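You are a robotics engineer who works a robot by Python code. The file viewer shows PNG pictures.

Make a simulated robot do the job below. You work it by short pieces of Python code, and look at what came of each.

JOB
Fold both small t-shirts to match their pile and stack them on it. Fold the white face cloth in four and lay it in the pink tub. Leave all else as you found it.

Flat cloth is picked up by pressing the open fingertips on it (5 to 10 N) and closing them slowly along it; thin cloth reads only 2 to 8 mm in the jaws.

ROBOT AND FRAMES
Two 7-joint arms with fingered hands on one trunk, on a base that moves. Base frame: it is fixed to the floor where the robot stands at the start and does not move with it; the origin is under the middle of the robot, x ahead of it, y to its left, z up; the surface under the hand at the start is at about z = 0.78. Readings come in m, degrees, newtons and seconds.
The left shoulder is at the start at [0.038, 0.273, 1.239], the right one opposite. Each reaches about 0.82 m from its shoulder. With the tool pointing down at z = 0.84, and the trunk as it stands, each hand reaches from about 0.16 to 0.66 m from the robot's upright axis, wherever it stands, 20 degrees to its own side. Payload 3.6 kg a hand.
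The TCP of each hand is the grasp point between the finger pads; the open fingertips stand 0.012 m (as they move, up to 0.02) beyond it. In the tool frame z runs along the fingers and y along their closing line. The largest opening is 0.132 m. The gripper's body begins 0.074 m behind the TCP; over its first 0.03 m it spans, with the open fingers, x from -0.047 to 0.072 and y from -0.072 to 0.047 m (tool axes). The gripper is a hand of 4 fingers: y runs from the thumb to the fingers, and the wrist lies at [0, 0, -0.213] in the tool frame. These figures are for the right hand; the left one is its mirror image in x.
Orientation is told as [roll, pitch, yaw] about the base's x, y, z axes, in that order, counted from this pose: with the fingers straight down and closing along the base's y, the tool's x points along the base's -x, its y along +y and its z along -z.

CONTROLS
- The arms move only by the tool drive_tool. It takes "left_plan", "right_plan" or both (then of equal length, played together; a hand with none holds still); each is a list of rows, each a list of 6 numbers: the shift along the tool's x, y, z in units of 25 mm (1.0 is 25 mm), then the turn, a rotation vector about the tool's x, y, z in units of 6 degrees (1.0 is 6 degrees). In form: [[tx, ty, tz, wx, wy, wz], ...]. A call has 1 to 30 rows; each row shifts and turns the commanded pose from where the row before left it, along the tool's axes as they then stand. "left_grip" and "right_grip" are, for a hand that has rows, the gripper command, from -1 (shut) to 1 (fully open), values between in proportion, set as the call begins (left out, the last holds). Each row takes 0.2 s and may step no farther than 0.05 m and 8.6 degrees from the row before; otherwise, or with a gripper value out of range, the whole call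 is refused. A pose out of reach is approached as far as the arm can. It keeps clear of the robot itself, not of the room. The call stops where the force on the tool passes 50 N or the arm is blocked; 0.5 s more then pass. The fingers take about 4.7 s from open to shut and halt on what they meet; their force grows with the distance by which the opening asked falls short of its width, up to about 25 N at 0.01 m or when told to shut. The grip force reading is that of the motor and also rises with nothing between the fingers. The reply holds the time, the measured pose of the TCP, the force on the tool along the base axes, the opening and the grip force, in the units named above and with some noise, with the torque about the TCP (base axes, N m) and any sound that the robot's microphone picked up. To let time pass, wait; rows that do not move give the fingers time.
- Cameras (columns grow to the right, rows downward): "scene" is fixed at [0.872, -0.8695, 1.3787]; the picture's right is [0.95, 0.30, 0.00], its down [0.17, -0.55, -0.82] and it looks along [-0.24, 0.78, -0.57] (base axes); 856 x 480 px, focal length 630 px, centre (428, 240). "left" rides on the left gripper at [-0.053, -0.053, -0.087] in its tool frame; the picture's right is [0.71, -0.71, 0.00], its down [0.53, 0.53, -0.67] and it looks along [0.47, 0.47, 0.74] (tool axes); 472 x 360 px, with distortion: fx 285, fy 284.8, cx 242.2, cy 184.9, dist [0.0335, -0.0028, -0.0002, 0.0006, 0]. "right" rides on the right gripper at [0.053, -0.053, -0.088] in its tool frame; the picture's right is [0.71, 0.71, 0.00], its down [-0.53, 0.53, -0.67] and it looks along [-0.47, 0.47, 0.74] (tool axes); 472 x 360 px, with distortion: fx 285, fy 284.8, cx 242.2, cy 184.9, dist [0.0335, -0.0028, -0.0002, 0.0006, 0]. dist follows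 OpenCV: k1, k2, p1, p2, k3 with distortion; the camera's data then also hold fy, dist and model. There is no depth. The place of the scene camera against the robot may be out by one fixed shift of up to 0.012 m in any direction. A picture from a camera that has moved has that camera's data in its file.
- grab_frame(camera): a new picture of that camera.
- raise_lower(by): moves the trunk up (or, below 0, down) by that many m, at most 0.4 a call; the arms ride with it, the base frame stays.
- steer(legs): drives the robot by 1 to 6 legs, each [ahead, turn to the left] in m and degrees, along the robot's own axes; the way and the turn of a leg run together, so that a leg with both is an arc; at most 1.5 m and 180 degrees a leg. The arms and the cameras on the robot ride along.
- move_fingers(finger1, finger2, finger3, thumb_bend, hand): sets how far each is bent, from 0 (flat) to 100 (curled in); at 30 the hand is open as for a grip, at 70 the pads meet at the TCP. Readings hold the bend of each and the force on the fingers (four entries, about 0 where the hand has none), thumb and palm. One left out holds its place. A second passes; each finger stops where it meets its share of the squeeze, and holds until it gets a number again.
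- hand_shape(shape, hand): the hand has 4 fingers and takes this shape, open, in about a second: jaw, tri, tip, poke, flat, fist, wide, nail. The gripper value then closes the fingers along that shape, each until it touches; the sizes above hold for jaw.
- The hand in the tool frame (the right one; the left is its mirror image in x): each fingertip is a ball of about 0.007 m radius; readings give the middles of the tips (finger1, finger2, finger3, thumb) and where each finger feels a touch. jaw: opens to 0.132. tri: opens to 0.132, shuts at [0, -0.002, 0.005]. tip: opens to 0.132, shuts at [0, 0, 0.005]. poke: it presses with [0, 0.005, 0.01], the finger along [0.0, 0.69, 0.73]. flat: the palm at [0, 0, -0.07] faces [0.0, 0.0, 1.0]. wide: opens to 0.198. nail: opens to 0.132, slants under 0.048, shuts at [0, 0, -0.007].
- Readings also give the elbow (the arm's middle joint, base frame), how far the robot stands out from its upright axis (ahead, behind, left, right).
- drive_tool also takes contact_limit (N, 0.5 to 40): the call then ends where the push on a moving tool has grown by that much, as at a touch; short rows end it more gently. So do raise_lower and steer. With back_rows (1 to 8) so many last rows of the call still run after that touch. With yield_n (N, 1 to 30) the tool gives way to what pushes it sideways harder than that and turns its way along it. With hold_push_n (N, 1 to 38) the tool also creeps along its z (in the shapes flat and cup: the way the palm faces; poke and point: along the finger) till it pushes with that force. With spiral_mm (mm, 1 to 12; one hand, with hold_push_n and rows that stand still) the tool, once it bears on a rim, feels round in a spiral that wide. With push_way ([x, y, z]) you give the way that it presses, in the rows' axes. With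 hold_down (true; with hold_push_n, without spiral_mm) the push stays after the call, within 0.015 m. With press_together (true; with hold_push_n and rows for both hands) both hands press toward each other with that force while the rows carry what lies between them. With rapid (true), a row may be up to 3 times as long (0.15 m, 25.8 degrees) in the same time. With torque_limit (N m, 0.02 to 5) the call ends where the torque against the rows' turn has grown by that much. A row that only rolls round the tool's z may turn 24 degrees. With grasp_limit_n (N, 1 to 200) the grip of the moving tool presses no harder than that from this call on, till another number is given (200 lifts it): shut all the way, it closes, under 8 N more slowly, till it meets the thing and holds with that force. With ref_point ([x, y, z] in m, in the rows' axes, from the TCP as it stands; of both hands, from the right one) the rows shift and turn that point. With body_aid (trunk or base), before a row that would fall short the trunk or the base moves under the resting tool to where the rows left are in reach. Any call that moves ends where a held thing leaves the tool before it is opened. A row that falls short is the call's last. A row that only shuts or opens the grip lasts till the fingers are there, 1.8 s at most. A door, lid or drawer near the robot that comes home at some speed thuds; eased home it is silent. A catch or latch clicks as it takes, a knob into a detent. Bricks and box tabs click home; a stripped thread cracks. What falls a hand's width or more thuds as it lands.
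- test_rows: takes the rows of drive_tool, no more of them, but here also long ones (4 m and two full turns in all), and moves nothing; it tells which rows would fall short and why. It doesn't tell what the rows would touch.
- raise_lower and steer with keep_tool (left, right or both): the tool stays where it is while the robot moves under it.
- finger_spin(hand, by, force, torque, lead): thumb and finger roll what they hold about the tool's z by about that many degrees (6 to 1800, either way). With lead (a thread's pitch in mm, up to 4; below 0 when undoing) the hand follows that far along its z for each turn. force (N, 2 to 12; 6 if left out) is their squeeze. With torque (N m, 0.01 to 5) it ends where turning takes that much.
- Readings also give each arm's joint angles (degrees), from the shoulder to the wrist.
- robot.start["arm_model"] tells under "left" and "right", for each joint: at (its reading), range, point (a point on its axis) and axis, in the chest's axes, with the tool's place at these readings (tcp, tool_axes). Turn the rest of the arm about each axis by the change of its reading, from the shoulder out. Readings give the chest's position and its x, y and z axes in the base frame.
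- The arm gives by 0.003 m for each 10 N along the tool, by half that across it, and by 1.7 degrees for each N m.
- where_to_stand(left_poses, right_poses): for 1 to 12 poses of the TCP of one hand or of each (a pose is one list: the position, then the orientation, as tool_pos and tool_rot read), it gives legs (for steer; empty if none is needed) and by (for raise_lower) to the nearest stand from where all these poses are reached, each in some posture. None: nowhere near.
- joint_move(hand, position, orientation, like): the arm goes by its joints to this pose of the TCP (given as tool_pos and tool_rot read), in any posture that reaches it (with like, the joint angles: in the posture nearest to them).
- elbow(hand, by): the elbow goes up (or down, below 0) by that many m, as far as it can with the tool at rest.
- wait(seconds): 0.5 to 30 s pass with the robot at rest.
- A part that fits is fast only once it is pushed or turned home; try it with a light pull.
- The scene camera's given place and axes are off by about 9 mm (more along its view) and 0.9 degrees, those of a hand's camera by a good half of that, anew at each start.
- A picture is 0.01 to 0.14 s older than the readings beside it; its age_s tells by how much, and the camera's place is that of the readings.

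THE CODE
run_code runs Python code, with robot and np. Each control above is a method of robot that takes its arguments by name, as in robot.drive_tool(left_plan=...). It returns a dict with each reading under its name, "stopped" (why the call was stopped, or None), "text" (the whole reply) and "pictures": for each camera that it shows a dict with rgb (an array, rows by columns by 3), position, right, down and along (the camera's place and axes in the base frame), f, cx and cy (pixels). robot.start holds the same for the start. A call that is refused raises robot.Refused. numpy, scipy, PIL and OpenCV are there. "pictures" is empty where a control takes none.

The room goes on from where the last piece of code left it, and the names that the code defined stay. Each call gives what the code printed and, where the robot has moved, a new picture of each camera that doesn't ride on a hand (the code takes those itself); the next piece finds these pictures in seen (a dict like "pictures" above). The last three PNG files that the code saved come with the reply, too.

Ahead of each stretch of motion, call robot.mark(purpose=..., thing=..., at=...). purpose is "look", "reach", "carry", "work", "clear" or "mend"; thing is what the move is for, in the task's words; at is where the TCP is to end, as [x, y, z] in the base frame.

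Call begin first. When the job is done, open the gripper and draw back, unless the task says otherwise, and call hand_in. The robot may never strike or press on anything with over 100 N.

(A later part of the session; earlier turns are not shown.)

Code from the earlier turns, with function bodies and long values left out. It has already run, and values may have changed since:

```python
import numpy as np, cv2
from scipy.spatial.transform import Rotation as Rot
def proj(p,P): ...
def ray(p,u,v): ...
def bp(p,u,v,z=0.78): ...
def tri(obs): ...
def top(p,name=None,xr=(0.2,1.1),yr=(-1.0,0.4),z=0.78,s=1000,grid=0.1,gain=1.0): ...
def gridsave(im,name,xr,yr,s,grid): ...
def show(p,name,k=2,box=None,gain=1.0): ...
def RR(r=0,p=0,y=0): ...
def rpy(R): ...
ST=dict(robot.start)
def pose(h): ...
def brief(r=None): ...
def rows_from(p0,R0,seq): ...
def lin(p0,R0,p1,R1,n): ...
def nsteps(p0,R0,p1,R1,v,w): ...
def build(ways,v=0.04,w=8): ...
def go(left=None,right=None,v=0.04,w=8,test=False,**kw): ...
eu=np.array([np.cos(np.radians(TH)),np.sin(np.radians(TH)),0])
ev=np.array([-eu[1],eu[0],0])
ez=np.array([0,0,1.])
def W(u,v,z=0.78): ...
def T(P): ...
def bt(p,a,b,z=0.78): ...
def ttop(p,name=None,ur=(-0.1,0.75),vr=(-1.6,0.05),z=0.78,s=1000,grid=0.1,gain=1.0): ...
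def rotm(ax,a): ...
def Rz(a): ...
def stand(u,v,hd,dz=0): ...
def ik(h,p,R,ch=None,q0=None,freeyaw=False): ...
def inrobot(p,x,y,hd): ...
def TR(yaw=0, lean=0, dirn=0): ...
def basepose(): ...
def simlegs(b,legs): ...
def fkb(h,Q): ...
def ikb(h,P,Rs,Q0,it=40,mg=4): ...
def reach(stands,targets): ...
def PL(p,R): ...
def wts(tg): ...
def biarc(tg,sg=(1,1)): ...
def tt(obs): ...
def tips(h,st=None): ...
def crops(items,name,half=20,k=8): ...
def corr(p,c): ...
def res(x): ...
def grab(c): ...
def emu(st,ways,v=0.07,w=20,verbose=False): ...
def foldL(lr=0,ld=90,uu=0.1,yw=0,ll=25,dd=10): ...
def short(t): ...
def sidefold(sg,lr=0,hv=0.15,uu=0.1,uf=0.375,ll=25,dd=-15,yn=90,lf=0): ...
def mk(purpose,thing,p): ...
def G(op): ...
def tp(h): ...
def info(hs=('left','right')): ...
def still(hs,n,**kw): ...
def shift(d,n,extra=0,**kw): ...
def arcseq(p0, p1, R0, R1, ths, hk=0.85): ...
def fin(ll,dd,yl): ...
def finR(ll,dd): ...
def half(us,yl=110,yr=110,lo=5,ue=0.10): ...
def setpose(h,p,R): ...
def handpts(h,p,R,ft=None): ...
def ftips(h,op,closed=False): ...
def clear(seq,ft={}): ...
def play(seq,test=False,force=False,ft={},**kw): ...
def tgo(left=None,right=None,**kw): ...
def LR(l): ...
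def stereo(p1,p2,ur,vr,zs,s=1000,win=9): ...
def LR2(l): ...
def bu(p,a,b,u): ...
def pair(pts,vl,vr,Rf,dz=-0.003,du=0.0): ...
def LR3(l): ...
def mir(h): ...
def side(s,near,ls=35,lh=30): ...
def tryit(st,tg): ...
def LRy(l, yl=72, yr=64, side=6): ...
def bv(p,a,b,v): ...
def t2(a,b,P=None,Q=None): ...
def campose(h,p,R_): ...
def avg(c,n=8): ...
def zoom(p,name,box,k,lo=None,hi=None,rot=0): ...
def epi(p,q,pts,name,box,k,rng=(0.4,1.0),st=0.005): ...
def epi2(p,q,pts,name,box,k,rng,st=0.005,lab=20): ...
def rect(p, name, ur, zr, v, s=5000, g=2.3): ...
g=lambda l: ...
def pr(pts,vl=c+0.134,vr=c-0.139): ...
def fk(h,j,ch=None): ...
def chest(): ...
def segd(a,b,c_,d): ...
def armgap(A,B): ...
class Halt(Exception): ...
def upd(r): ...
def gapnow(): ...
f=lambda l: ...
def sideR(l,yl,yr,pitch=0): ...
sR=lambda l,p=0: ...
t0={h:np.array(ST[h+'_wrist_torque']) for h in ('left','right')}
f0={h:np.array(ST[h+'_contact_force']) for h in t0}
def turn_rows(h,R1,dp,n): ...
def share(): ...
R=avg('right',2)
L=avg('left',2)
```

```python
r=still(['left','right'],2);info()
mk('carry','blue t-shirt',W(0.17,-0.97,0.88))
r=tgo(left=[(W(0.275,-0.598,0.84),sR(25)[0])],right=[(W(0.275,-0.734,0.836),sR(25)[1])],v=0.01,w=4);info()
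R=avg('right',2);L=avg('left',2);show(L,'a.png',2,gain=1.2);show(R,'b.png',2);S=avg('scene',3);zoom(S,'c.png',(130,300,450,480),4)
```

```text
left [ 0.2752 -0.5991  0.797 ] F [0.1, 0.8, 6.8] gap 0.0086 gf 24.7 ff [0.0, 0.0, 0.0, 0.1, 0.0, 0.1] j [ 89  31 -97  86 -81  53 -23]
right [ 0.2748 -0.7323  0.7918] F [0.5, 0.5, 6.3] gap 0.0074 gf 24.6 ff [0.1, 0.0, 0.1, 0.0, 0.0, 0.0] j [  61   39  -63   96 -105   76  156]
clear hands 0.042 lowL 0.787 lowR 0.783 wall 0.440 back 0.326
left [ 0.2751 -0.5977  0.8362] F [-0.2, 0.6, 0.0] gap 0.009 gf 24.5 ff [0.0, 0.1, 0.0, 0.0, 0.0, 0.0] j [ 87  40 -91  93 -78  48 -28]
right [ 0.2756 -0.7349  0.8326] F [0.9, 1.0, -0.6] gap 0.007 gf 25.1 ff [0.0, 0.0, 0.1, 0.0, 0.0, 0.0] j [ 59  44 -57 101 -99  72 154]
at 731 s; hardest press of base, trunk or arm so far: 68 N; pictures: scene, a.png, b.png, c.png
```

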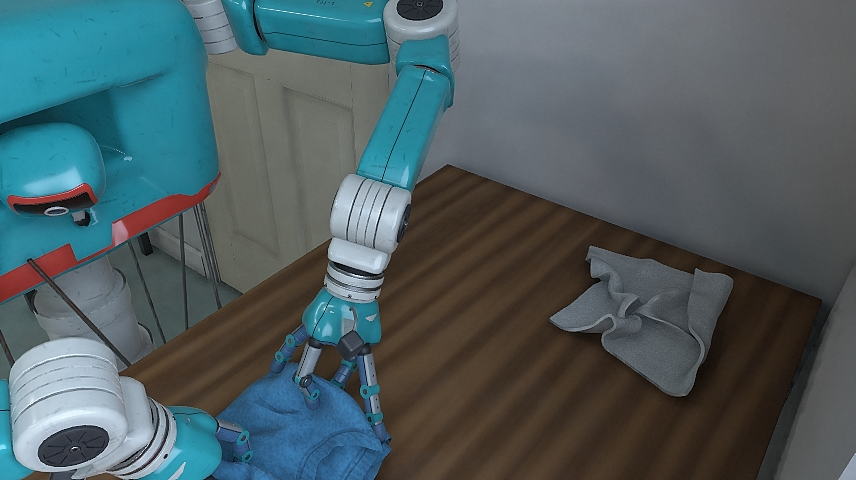

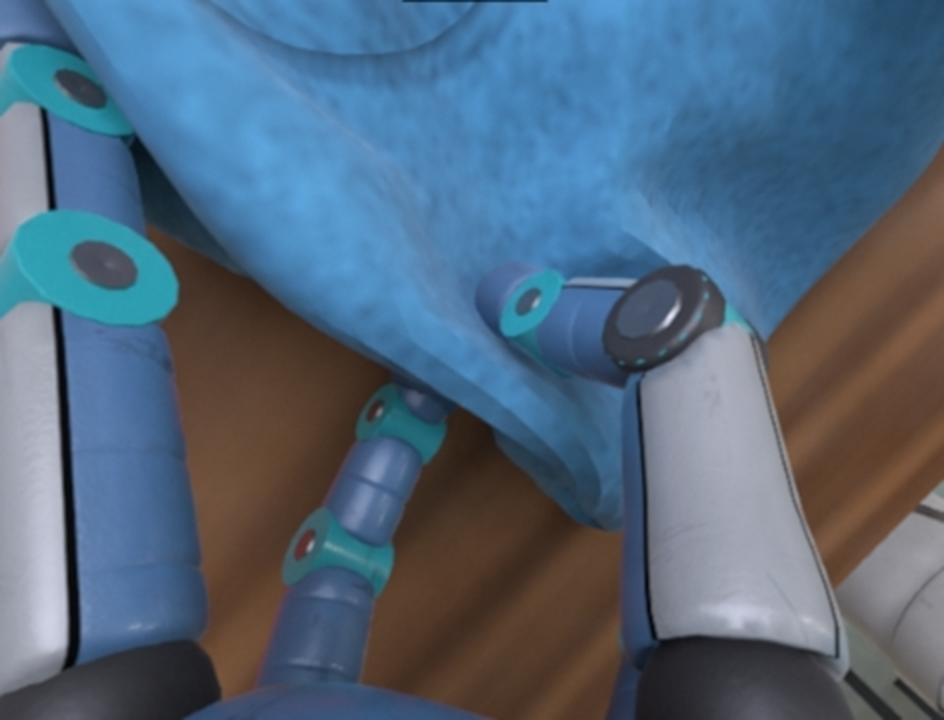

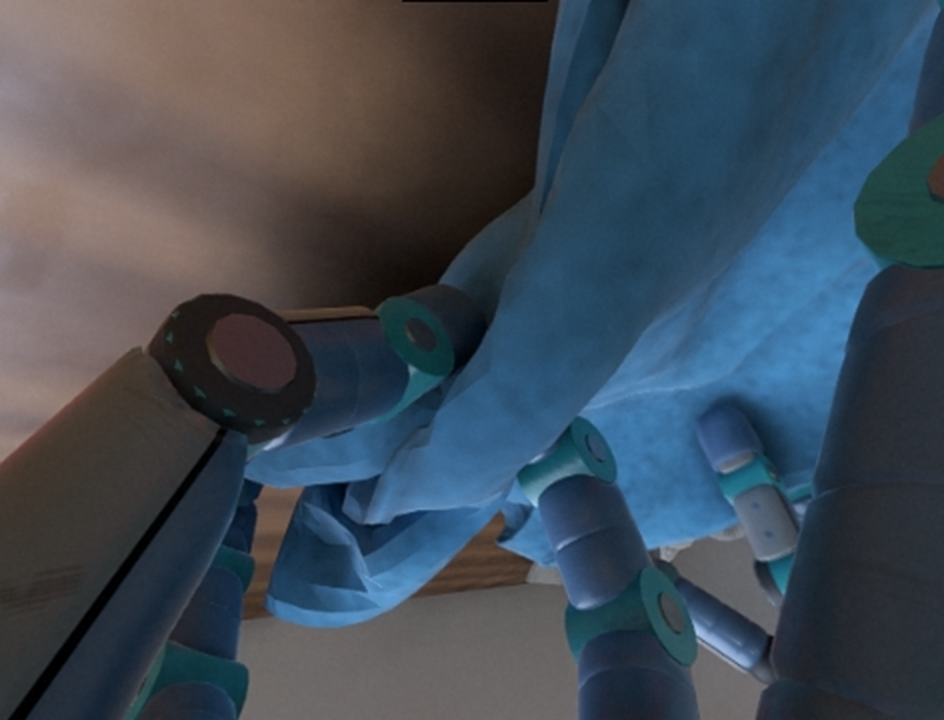

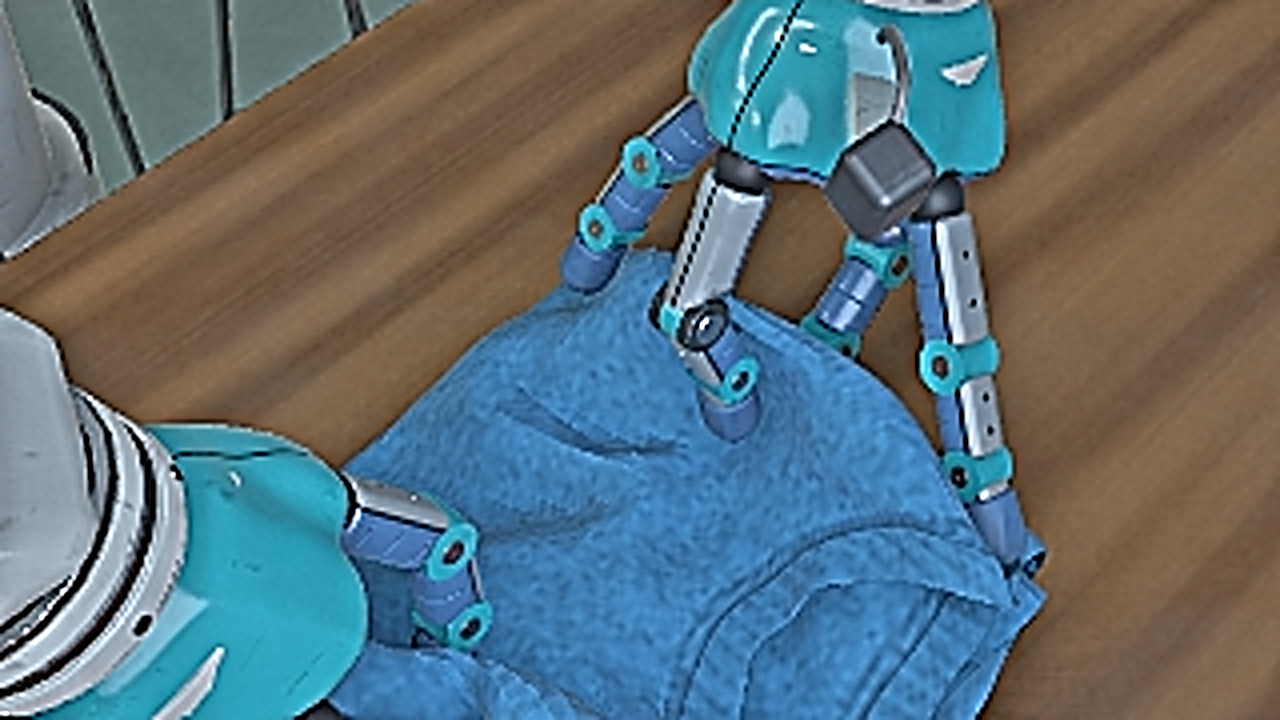

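```python
r=tgo(left=[(W(0.275,-0.599,0.90),sR(30)[0]),(W(0.27,-0.60,0.975),sR(32)[0])],right=[(W(0.275,-0.734,0.896),sR(30)[1]),(W(0.27,-0.735,0.971),sR(32)[1])],v=[0.014,0.02],w=4);info()
R=avg('right',2);L=avg('left',2);show(L,'a.png',2,gain=1.2);show(R,'b.png',2);S=avg('scene',3);zoom(S,'c.png',(100,230,450,480),3.5)
```

```text
clear hands 0.060 lowL 0.829 lowR 0.826 wall 0.419 back 0.327
left [ 0.2692 -0.5994  0.9752] F [0.0, 0.5, -0.3] gap 0.0093 gf 24.7 ff [0.1, 0.0, 0.0, 0.0, 0.1, 0.1] j [ 93  49 -80  99 -66  56 -29]
right [ 0.2696 -0.7352  0.9713] F [1.3, 1.3, -0.4] gap 0.007 gf 24.8 ff [0.1, 0.0, 0.0, 0.0, 0.0, 0.0] j [ 66  50 -46 106 -84  78 157]
at 733 s; hardest press of base, trunk or arm so far: 68 N; pictures: scene, a.png, b.png, c.png
```

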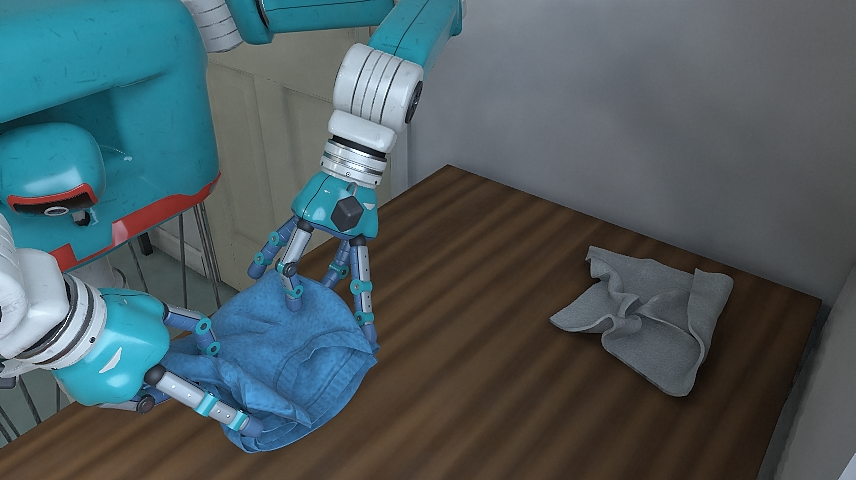

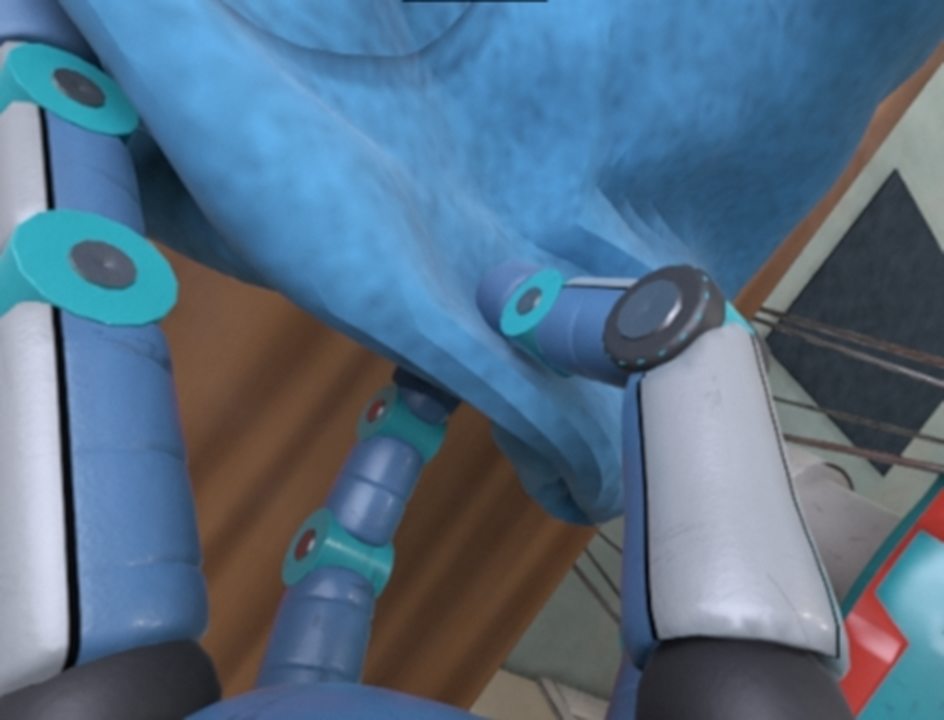

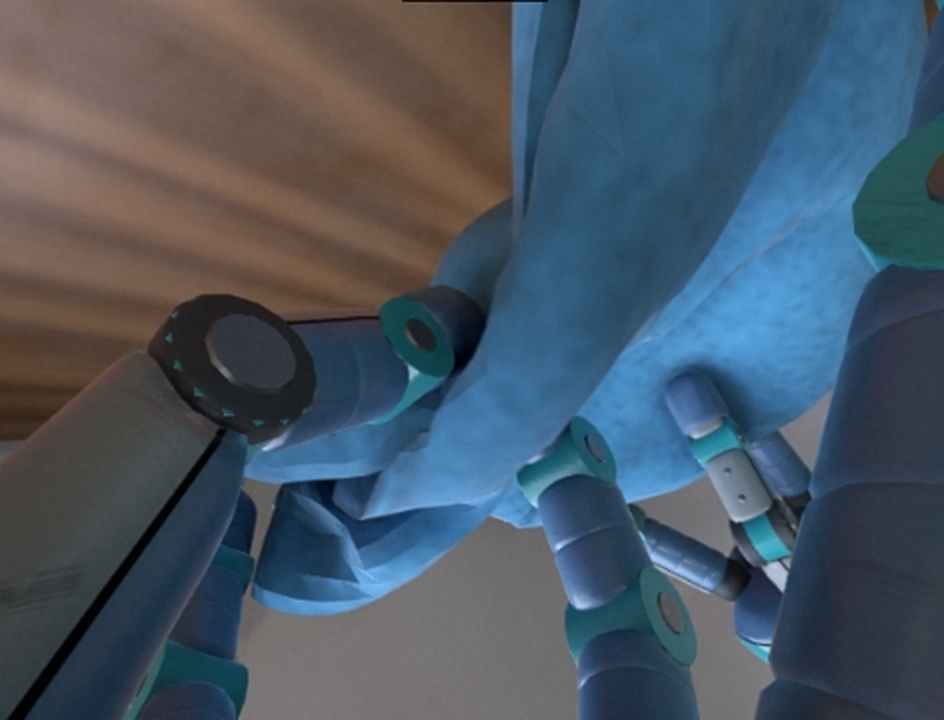

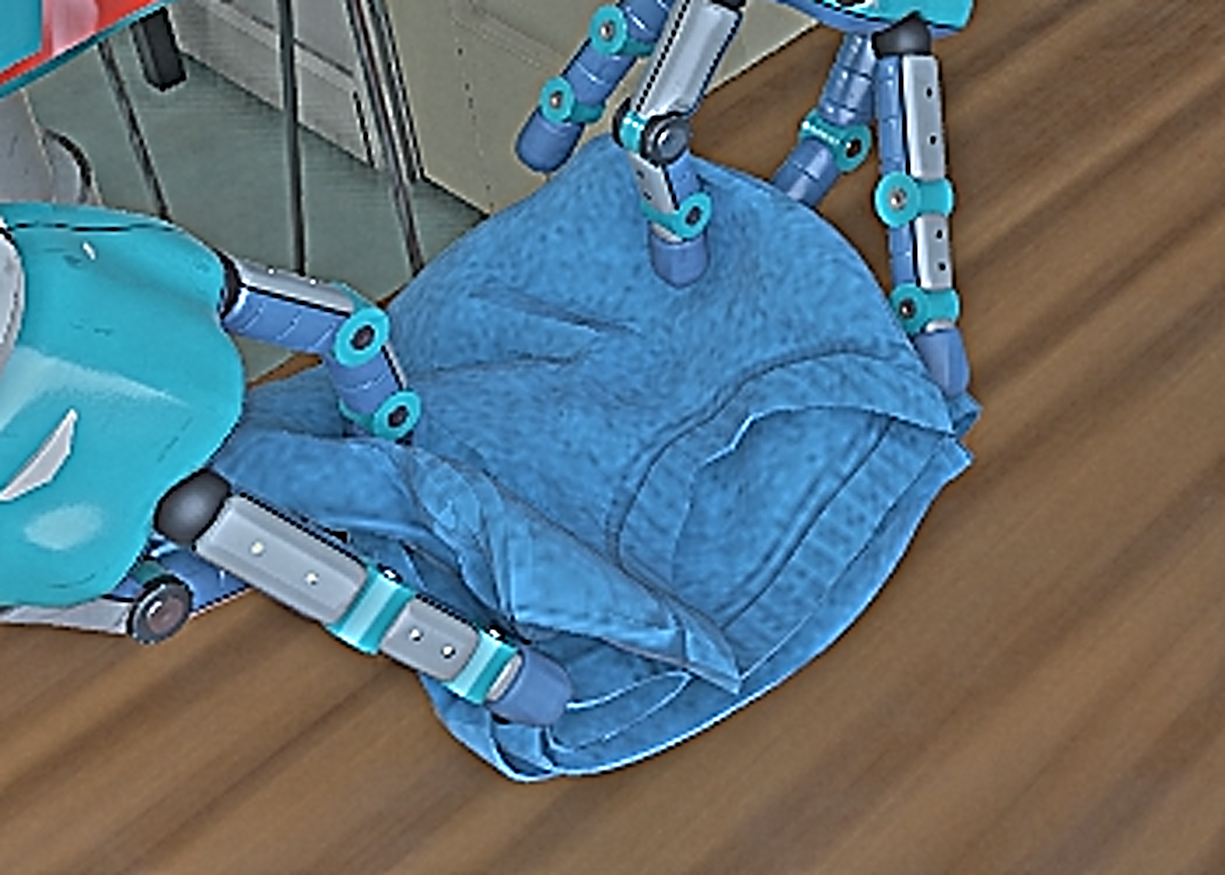

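```python
r=upd(robot.steer(legs=[[0,-29]]));print(basepose());info();print(gapnow())
R=avg('right',2);L=avg('left',2);show(L,'a.png',2,gain=1.2);show(R,'b.png',2)
```

```text
[ -0.18310202  -0.62822529 -26.4       ]
left [ 0.2451 -0.8028  0.9747] F [0.5, 0.4, -0.1] gap 0.0093 gf 25.0 ff [0.0, 0.0, 0.0, 0.0, 0.0, 0.0] j [ 93  49 -80  99 -66  55 -29]
right [ 0.1803 -0.9218  0.9708] F [2.1, 0.4, -0.2] gap 0.0074 gf 25.6 ff [0.1, 0.0, 0.1, 0.1, 0.0, 0.0] j [ 66  50 -46 106 -84  78 157]
0.249
at 737 s; hardest press of base, trunk or arm so far: 68 N; pictures: scene, a.png, b.png
```

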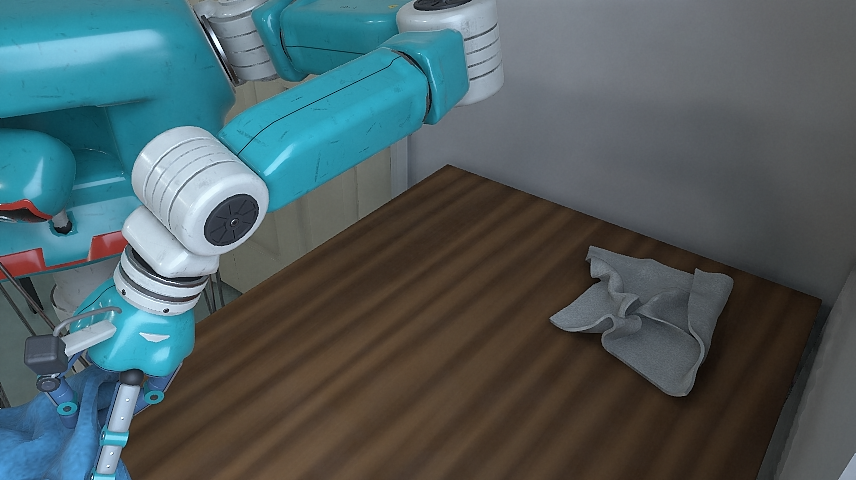

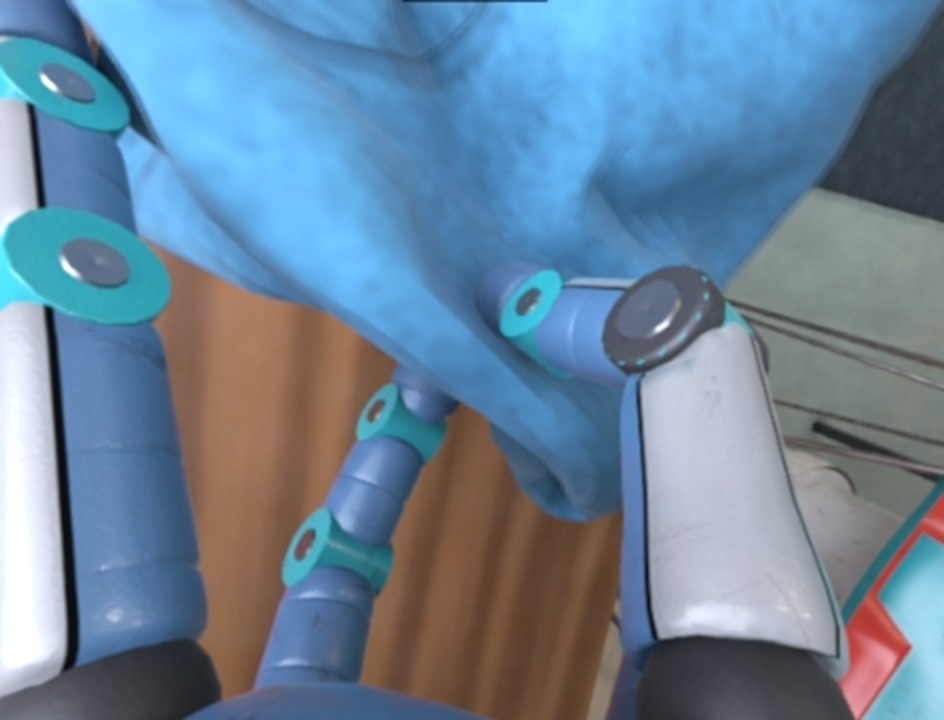

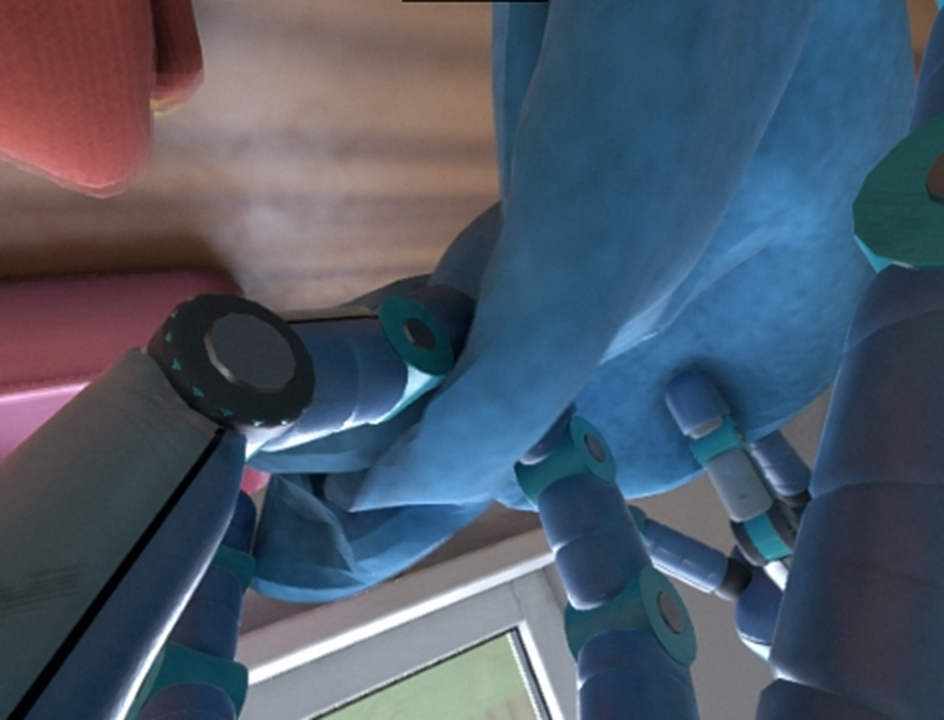

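```python
info(); print(gapnow(),basepose())
pl=avg('left',4);pr=avg('right',4);ps=avg('scene',4)
show(pl,'l.png',2);show(pr,'r.png',2);show(ps,'s.png',1.5)
for h in ['left','right']:
    R=pose(h)[1];print(h,[np.round([R[:,i]@eu,R[:,i]@ev,R[2,i]],2) for i in range(3)])
```

```text
left [ 0.2451 -0.8028  0.9747] F [0.5, 0.4, -0.1] gap 0.0093 gf 25.0 ff [0.0, 0.0, 0.0, 0.0, 0.0, 0.0] j [ 93  49 -80  99 -66  55 -29]
right [ 0.1803 -0.9218  0.9708] F [2.1, 0.4, -0.2] gap 0.0074 gf 25.6 ff [0.1, 0.0, 0.1, 0.1, 0.0, 0.0] j [ 66  50 -46 106 -84  78 157]
0.249 [ -0.18310202  -0.62822529 -26.4       ]
left [array([-0.87,  0.48,  0.  ]), array([ 0.41,  0.74, -0.53]), array([-0.26, -0.47, -0.85])]
right [array([-0.88,  0.48,  0.  ]), array([0.4 , 0.74, 0.53]), array([ 0.25,  0.47, -0.85])]
at 737 s; hardest press of base, trunk or arm so far: 68 N; pictures: l.png, r.png, s.png
```

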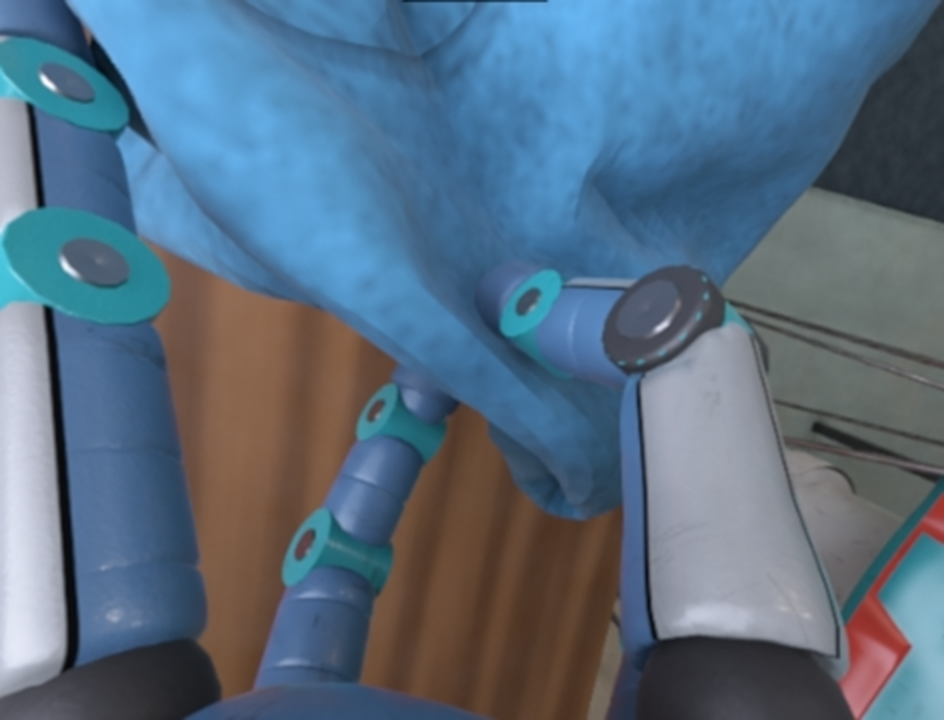

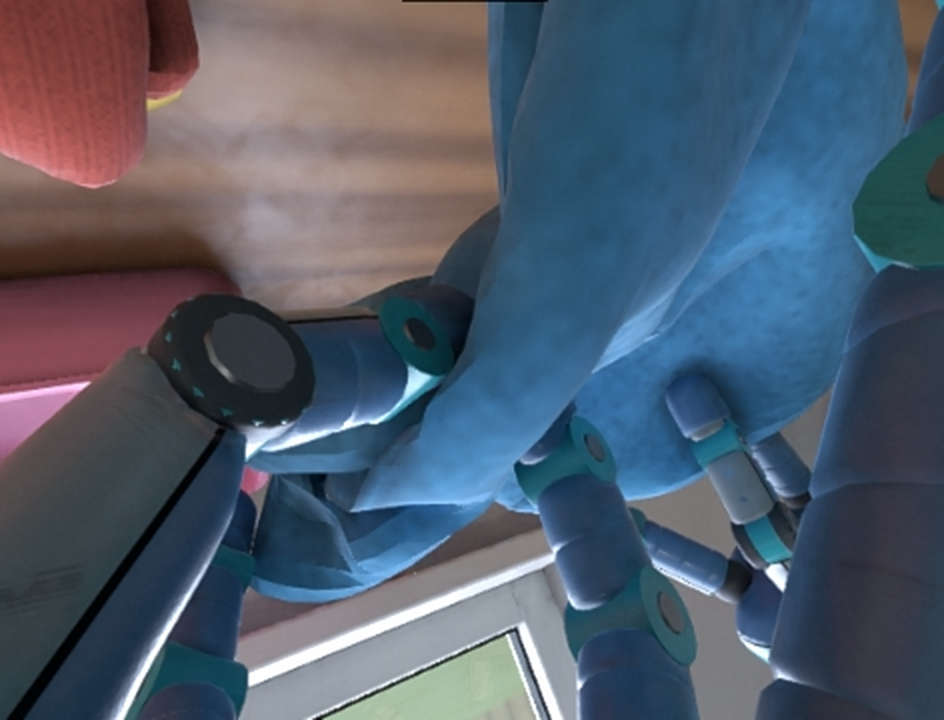

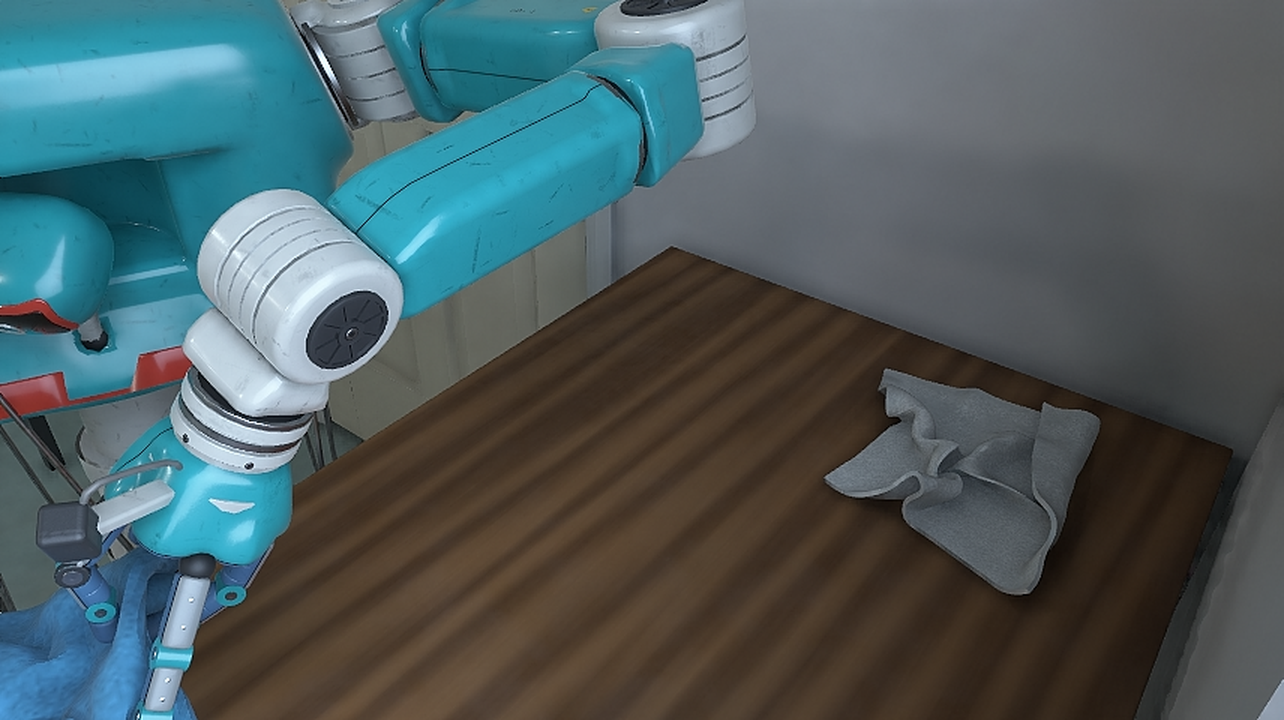

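```python
def rigid(c,yaw,sp,lean,dzr=-0.004):
    Q=Rz(yaw) if True else None
    RL,RR_=sR(lean)
    return (c+Q@ev*sp/2,Q@RL),(c-Q@ev*sp/2+dzr*ez,Q@RR_)
c0=(pose('left')[0]+pose('right')[0])/2+0.002*ez
a,b=rigid(c0,-28.6,0.1355,32);print(T(a[0]),T(b[0]),Rot.from_matrix(a[1].T@pose('left')[1]).magnitude()*57,Rot.from_matrix(b[1].T@pose('right')[1]).magnitude()*57)
c1=W(0.17,-1.037,0.975)
WL=[];WR=[]
for t in np.linspace(0,1,9)[1:]:
    s=t*t*(3-2*t)*0.5+0.5*t
    a,b=rigid(c0+(c1-c0)*s,-28.6*(1-s),0.135,32);WL.append(a);WR.append(b)
WL2=[];WR2=[]
for z,sp,l in [(0.92,0.137,34),(0.885,0.145,40)]:
    a,b=rigid(W(0.17,-1.037,z),0,sp,l);WL2.append(a);WR2.append(b)
print(go(left=WL+WL2,right=WR+WR2,v=0.02,w=4,test=True)['text'])
```

```text
[ 0.24514098 -0.80280291  0.97475   ] [ 0.18027824 -0.9217696   0.97075   ] 0.44490475226463355 0.24361352607208342
clear hands 0.068 lowL 0.870 lowR 0.866 wall 0.639 back 0.326
every row is in reach
left fingertips at the last pose, as now bent (base frame): [[0.478, -0.785, 0.885], [0.401, -0.756, 0.881], [0.33, -0.732, 0.882], [0.396, -0.769, 0.891]]
right fingertips at the last pose, as now bent (base frame): [[0.271, -0.863, 0.882], [0.356, -0.878, 0.889], [0.424, -0.916, 0.879], [0.352, -0.889, 0.878]]
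every row is in reach
left fingertips at the last pose, as now bent (base frame): [[0.478, -0.785, 0.885], [0.401, -0.756, 0.881], [0.33, -0.732, 0.882], [0.396, -0.769, 0.891]]
right fingertips at the last pose, as now bent (base frame): [[0.271, -0.863, 0.882], [0.356, -0.878, 0.889], [0.424, -0.916, 0.879], [0.352, -0.889, 0.878]]
at 737 s; hardest press of base, trunk or arm so far: 68 N; pictures: scene
```

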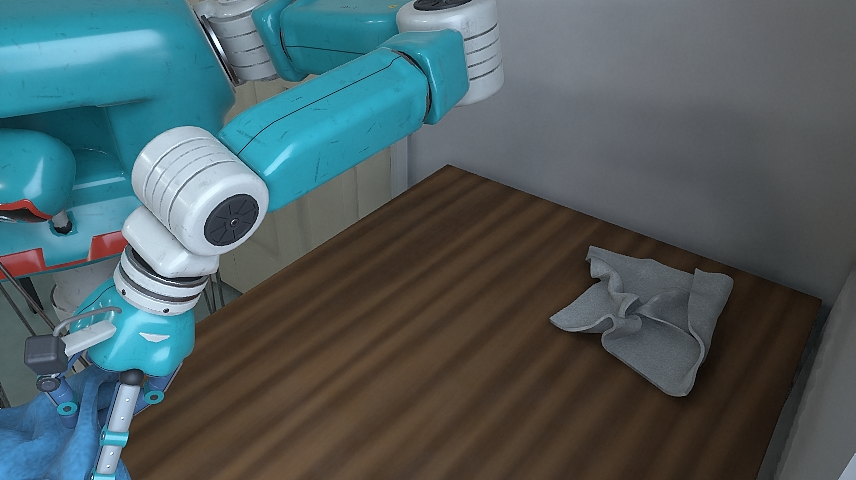

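```python
mk('carry','blue t-shirt',W(0.17,-0.97,0.885))
r=go(left=WL,right=WR,v=0.02,w=4);info();print(gapnow())
R=avg('right',3);L=avg('left',3);show(L,'a.png',2,gain=1.2);show(R,'b.png',2)
```

```text
left [ 0.17   -0.9693  0.9753] F [0.4, 0.6, -0.5] gap 0.0093 gf 25.3 ff [0.0, 0.0, 0.0, 0.0, 0.1, 0.1] j [110  19 -90  83 -85  46  26]
right [ 0.1697 -1.1045  0.9711] F [2.3, 0.0, 0.3] gap 0.0074 gf 24.8 ff [0.1, 0.1, 0.1, 0.0, 0.0, 0.0] j [ 70  52 -44  65 -72 104  94]
0.248
at 741 s; hardest press of base, trunk or arm so far: 68 N; pictures: scene, a.png, b.png
```

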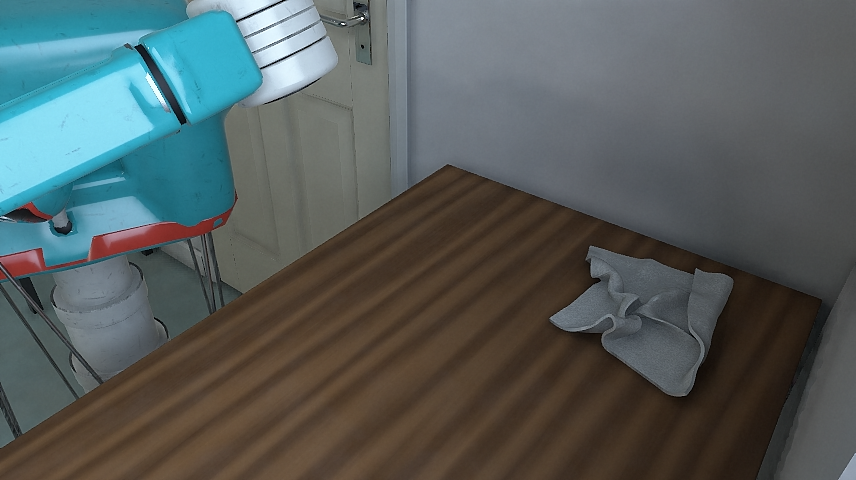

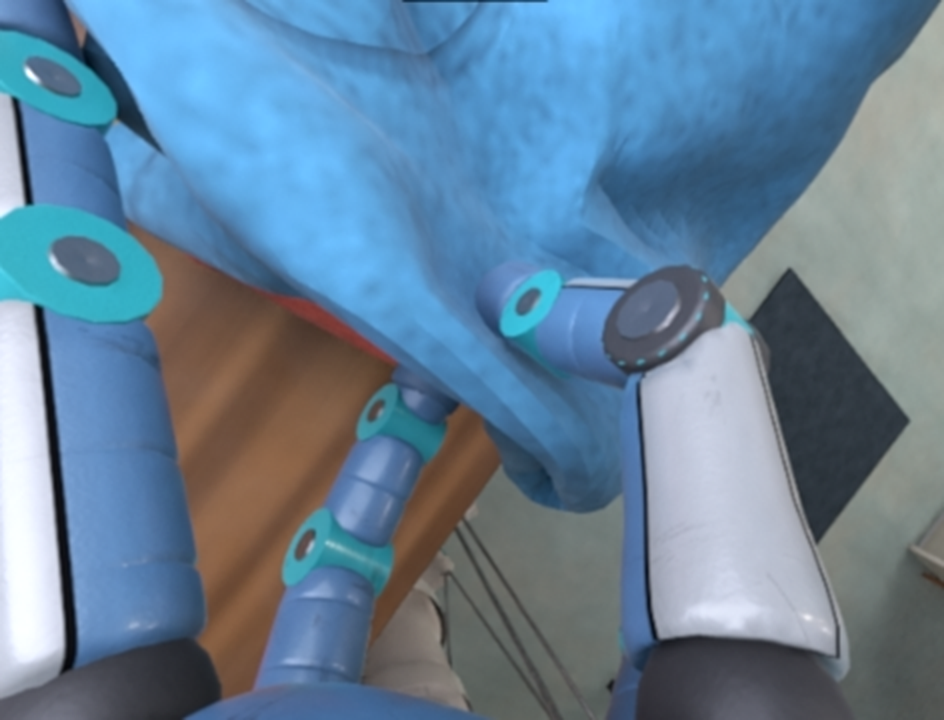

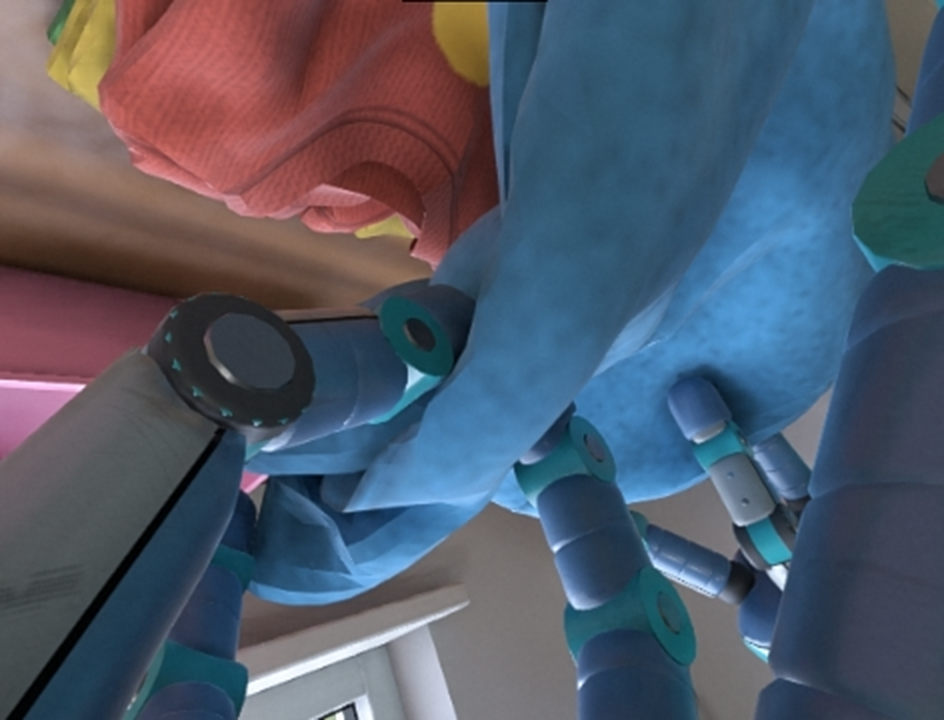

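```python
for z in (0.83,0.85):
    print('z',z)
    print(' red far-right corner',bt(R,50,40,z),bt(R,65,82,z),'collar end',bt(R,150,110,z),bt(R,212,132,z))
    print(' left edge',bt(L,135,150,z),bt(L,190,181,z))
print('yellow corner',bt(R,25,38,0.81),'green',bt(R,24,20,0.79))
print('table edge L',bt(L,248,230),bt(L,185,310))
ttop(R,'c.png',ur=(0.0,0.45),vr=(-1.25,-0.85),z=0.845,s=1800,grid=0.05)
```

```text
z 0.83
 red far-right corner [ 0.2387 -1.1161  0.83  ] [ 0.2649 -1.0984  0.83  ] collar end [ 0.263  -1.0318  0.83  ] [ 0.2632 -0.9525  0.83  ]
 left edge [ 0.1857 -0.9413  0.83  ] [ 0.1319 -0.9454  0.83  ]
z 0.85
 red far-right corner [ 0.2257 -1.1227  0.85  ] [ 0.249  -1.1069  0.85  ] collar end [ 0.2474 -1.0476  0.85  ] [ 0.2475 -0.977   0.85  ]
 left edge [ 0.1883 -0.9437  0.85  ] [ 0.1388 -0.9475  0.85  ]
yellow corner [ 0.2579 -1.1211  0.81  ] green [ 0.2587 -1.1198  0.79  ]
table edge L [ 0.0141 -0.9299  0.78  ] [ 0.0184 -0.8032  0.78  ]
at 741 s; hardest press of base, trunk or arm so far: 68 N; pictures: c.png
```

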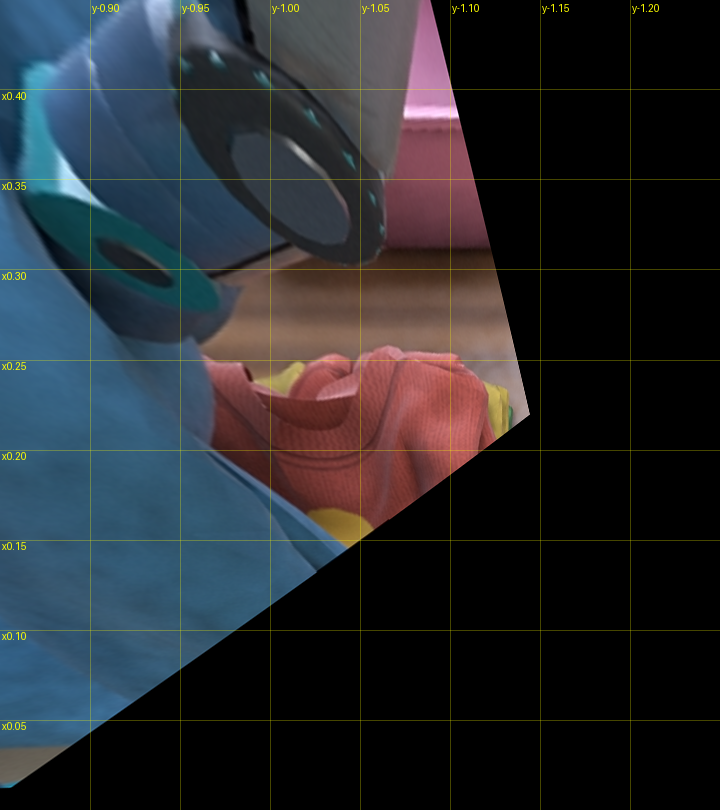

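```python
WL2=[];WR2=[]
for z,sp,l in [(0.925,0.137,35),(0.895,0.142,40)]:
    a,b=rigid(W(0.169,-1.035,z),0,sp,l);WL2.append(a);WR2.append(b)
r=tgo(left=WL2,right=WR2,v=[0.012,0.008],w=3);info();print(gapnow())
R=avg('right',3);L=avg('left',3);show(L,'a.png',2,gain=1.2);show(R,'b.png',2)
```

```text
clear hands 0.069 lowL 0.880 lowR 0.876 wall 0.759 back 0.430
left [ 0.1691 -0.9635  0.8945] F [0.5, 0.4, -0.2] gap 0.009 gf 25.3 ff [0.1, 0.1, 0.0, 0.0, 0.0, 0.1] j [ 102   19  -98   89 -108   31   44]
right [ 0.1696 -1.1056  0.8908] F [2.9, -0.5, 0.8] gap 0.0074 gf 24.7 ff [0.0, 0.0, 0.0, 0.0, 0.0, 0.1] j [ 63  48 -45  57 -70 100  84]
0.278
at 743 s; hardest press of base, trunk or arm so far: 68 N; pictures: scene, a.png, b.png
```

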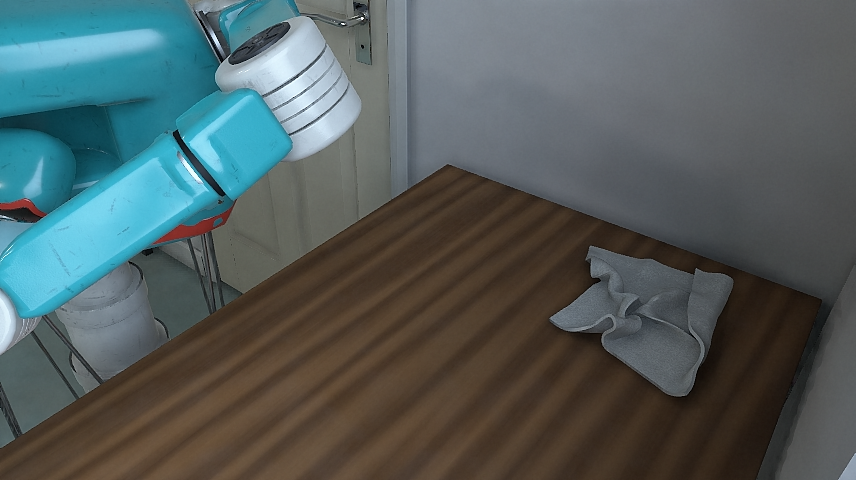

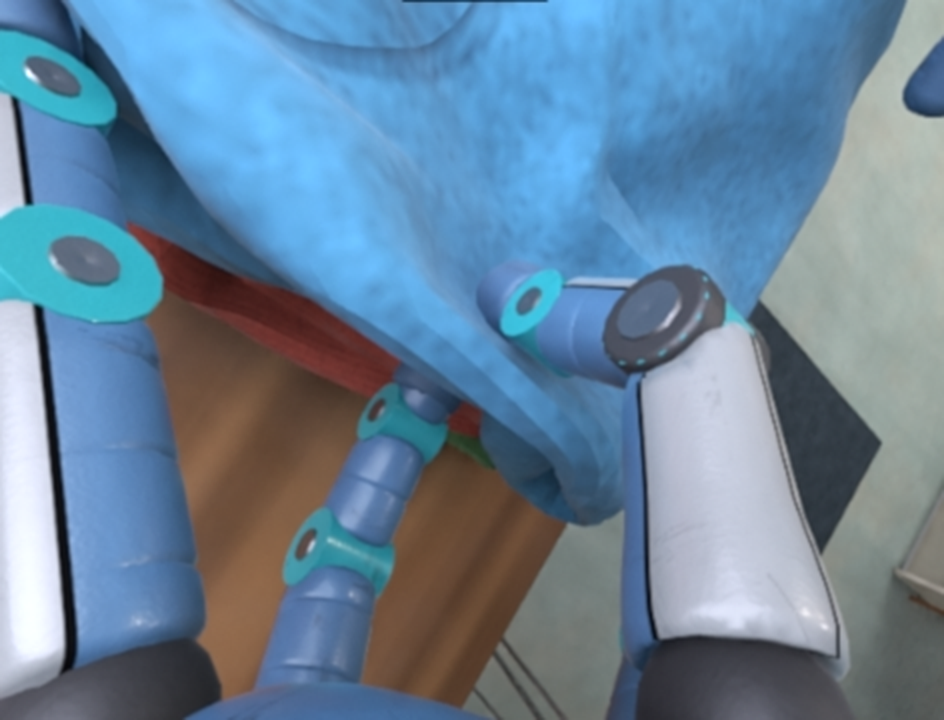

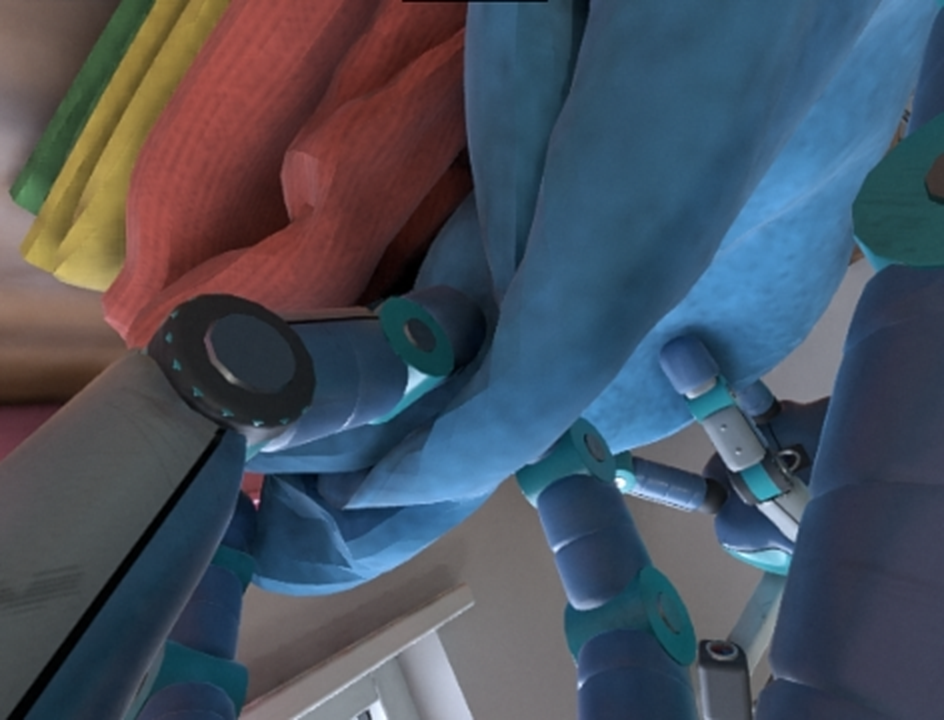

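```python
for l in (48,44,40):
    a,b=rigid(W(0.169,-1.035,0.873),0,0.152,l)
    t=go(left=[a],right=[b],v=0.005,w=2,test=True)['text']
    if 'every row' in t: break
print(l)
r=go(left=[a],right=[b],v=0.005,w=2);info();print(gapnow())
R=avg('right',3);L=avg('left',3);show(L,'a.png',2,gain=1.2);show(R,'b.png',2)
```

```text
clear hands 0.091 lowL 0.851 lowR 0.848 wall 0.733 back 0.431
every row is in reach
left fingertips at the last pose, as now bent (base frame): [[0.479, -0.781, 0.873], [0.402, -0.751, 0.869], [0.331, -0.728, 0.871], [0.398, -0.763, 0.881]]
right fingertips at the last pose, as now bent (base frame): [[0.269, -0.864, 0.871], [0.354, -0.88, 0.879], [0.422, -0.917, 0.867], [0.35, -0.89, 0.867]]
48
left [ 0.1686 -0.9591  0.8741] F [0.3, 0.3, 0.1] gap 0.009 gf 24.7 ff [0.0, 0.0, 0.0, 0.0, 0.0, 0.0] j [  92   21  -95   94 -133   30   57]
right [ 0.1689 -1.1114  0.8696] F [3.6, -0.5, 1.3] gap 0.0074 gf 24.8 ff [0.1, 0.0, 0.1, 0.0, 0.0, 0.0] j [ 63  43 -44  43 -68 103  75]
0.31
at 746 s; hardest press of base, trunk or arm so far: 68 N; pictures: scene, a.png, b.png
```

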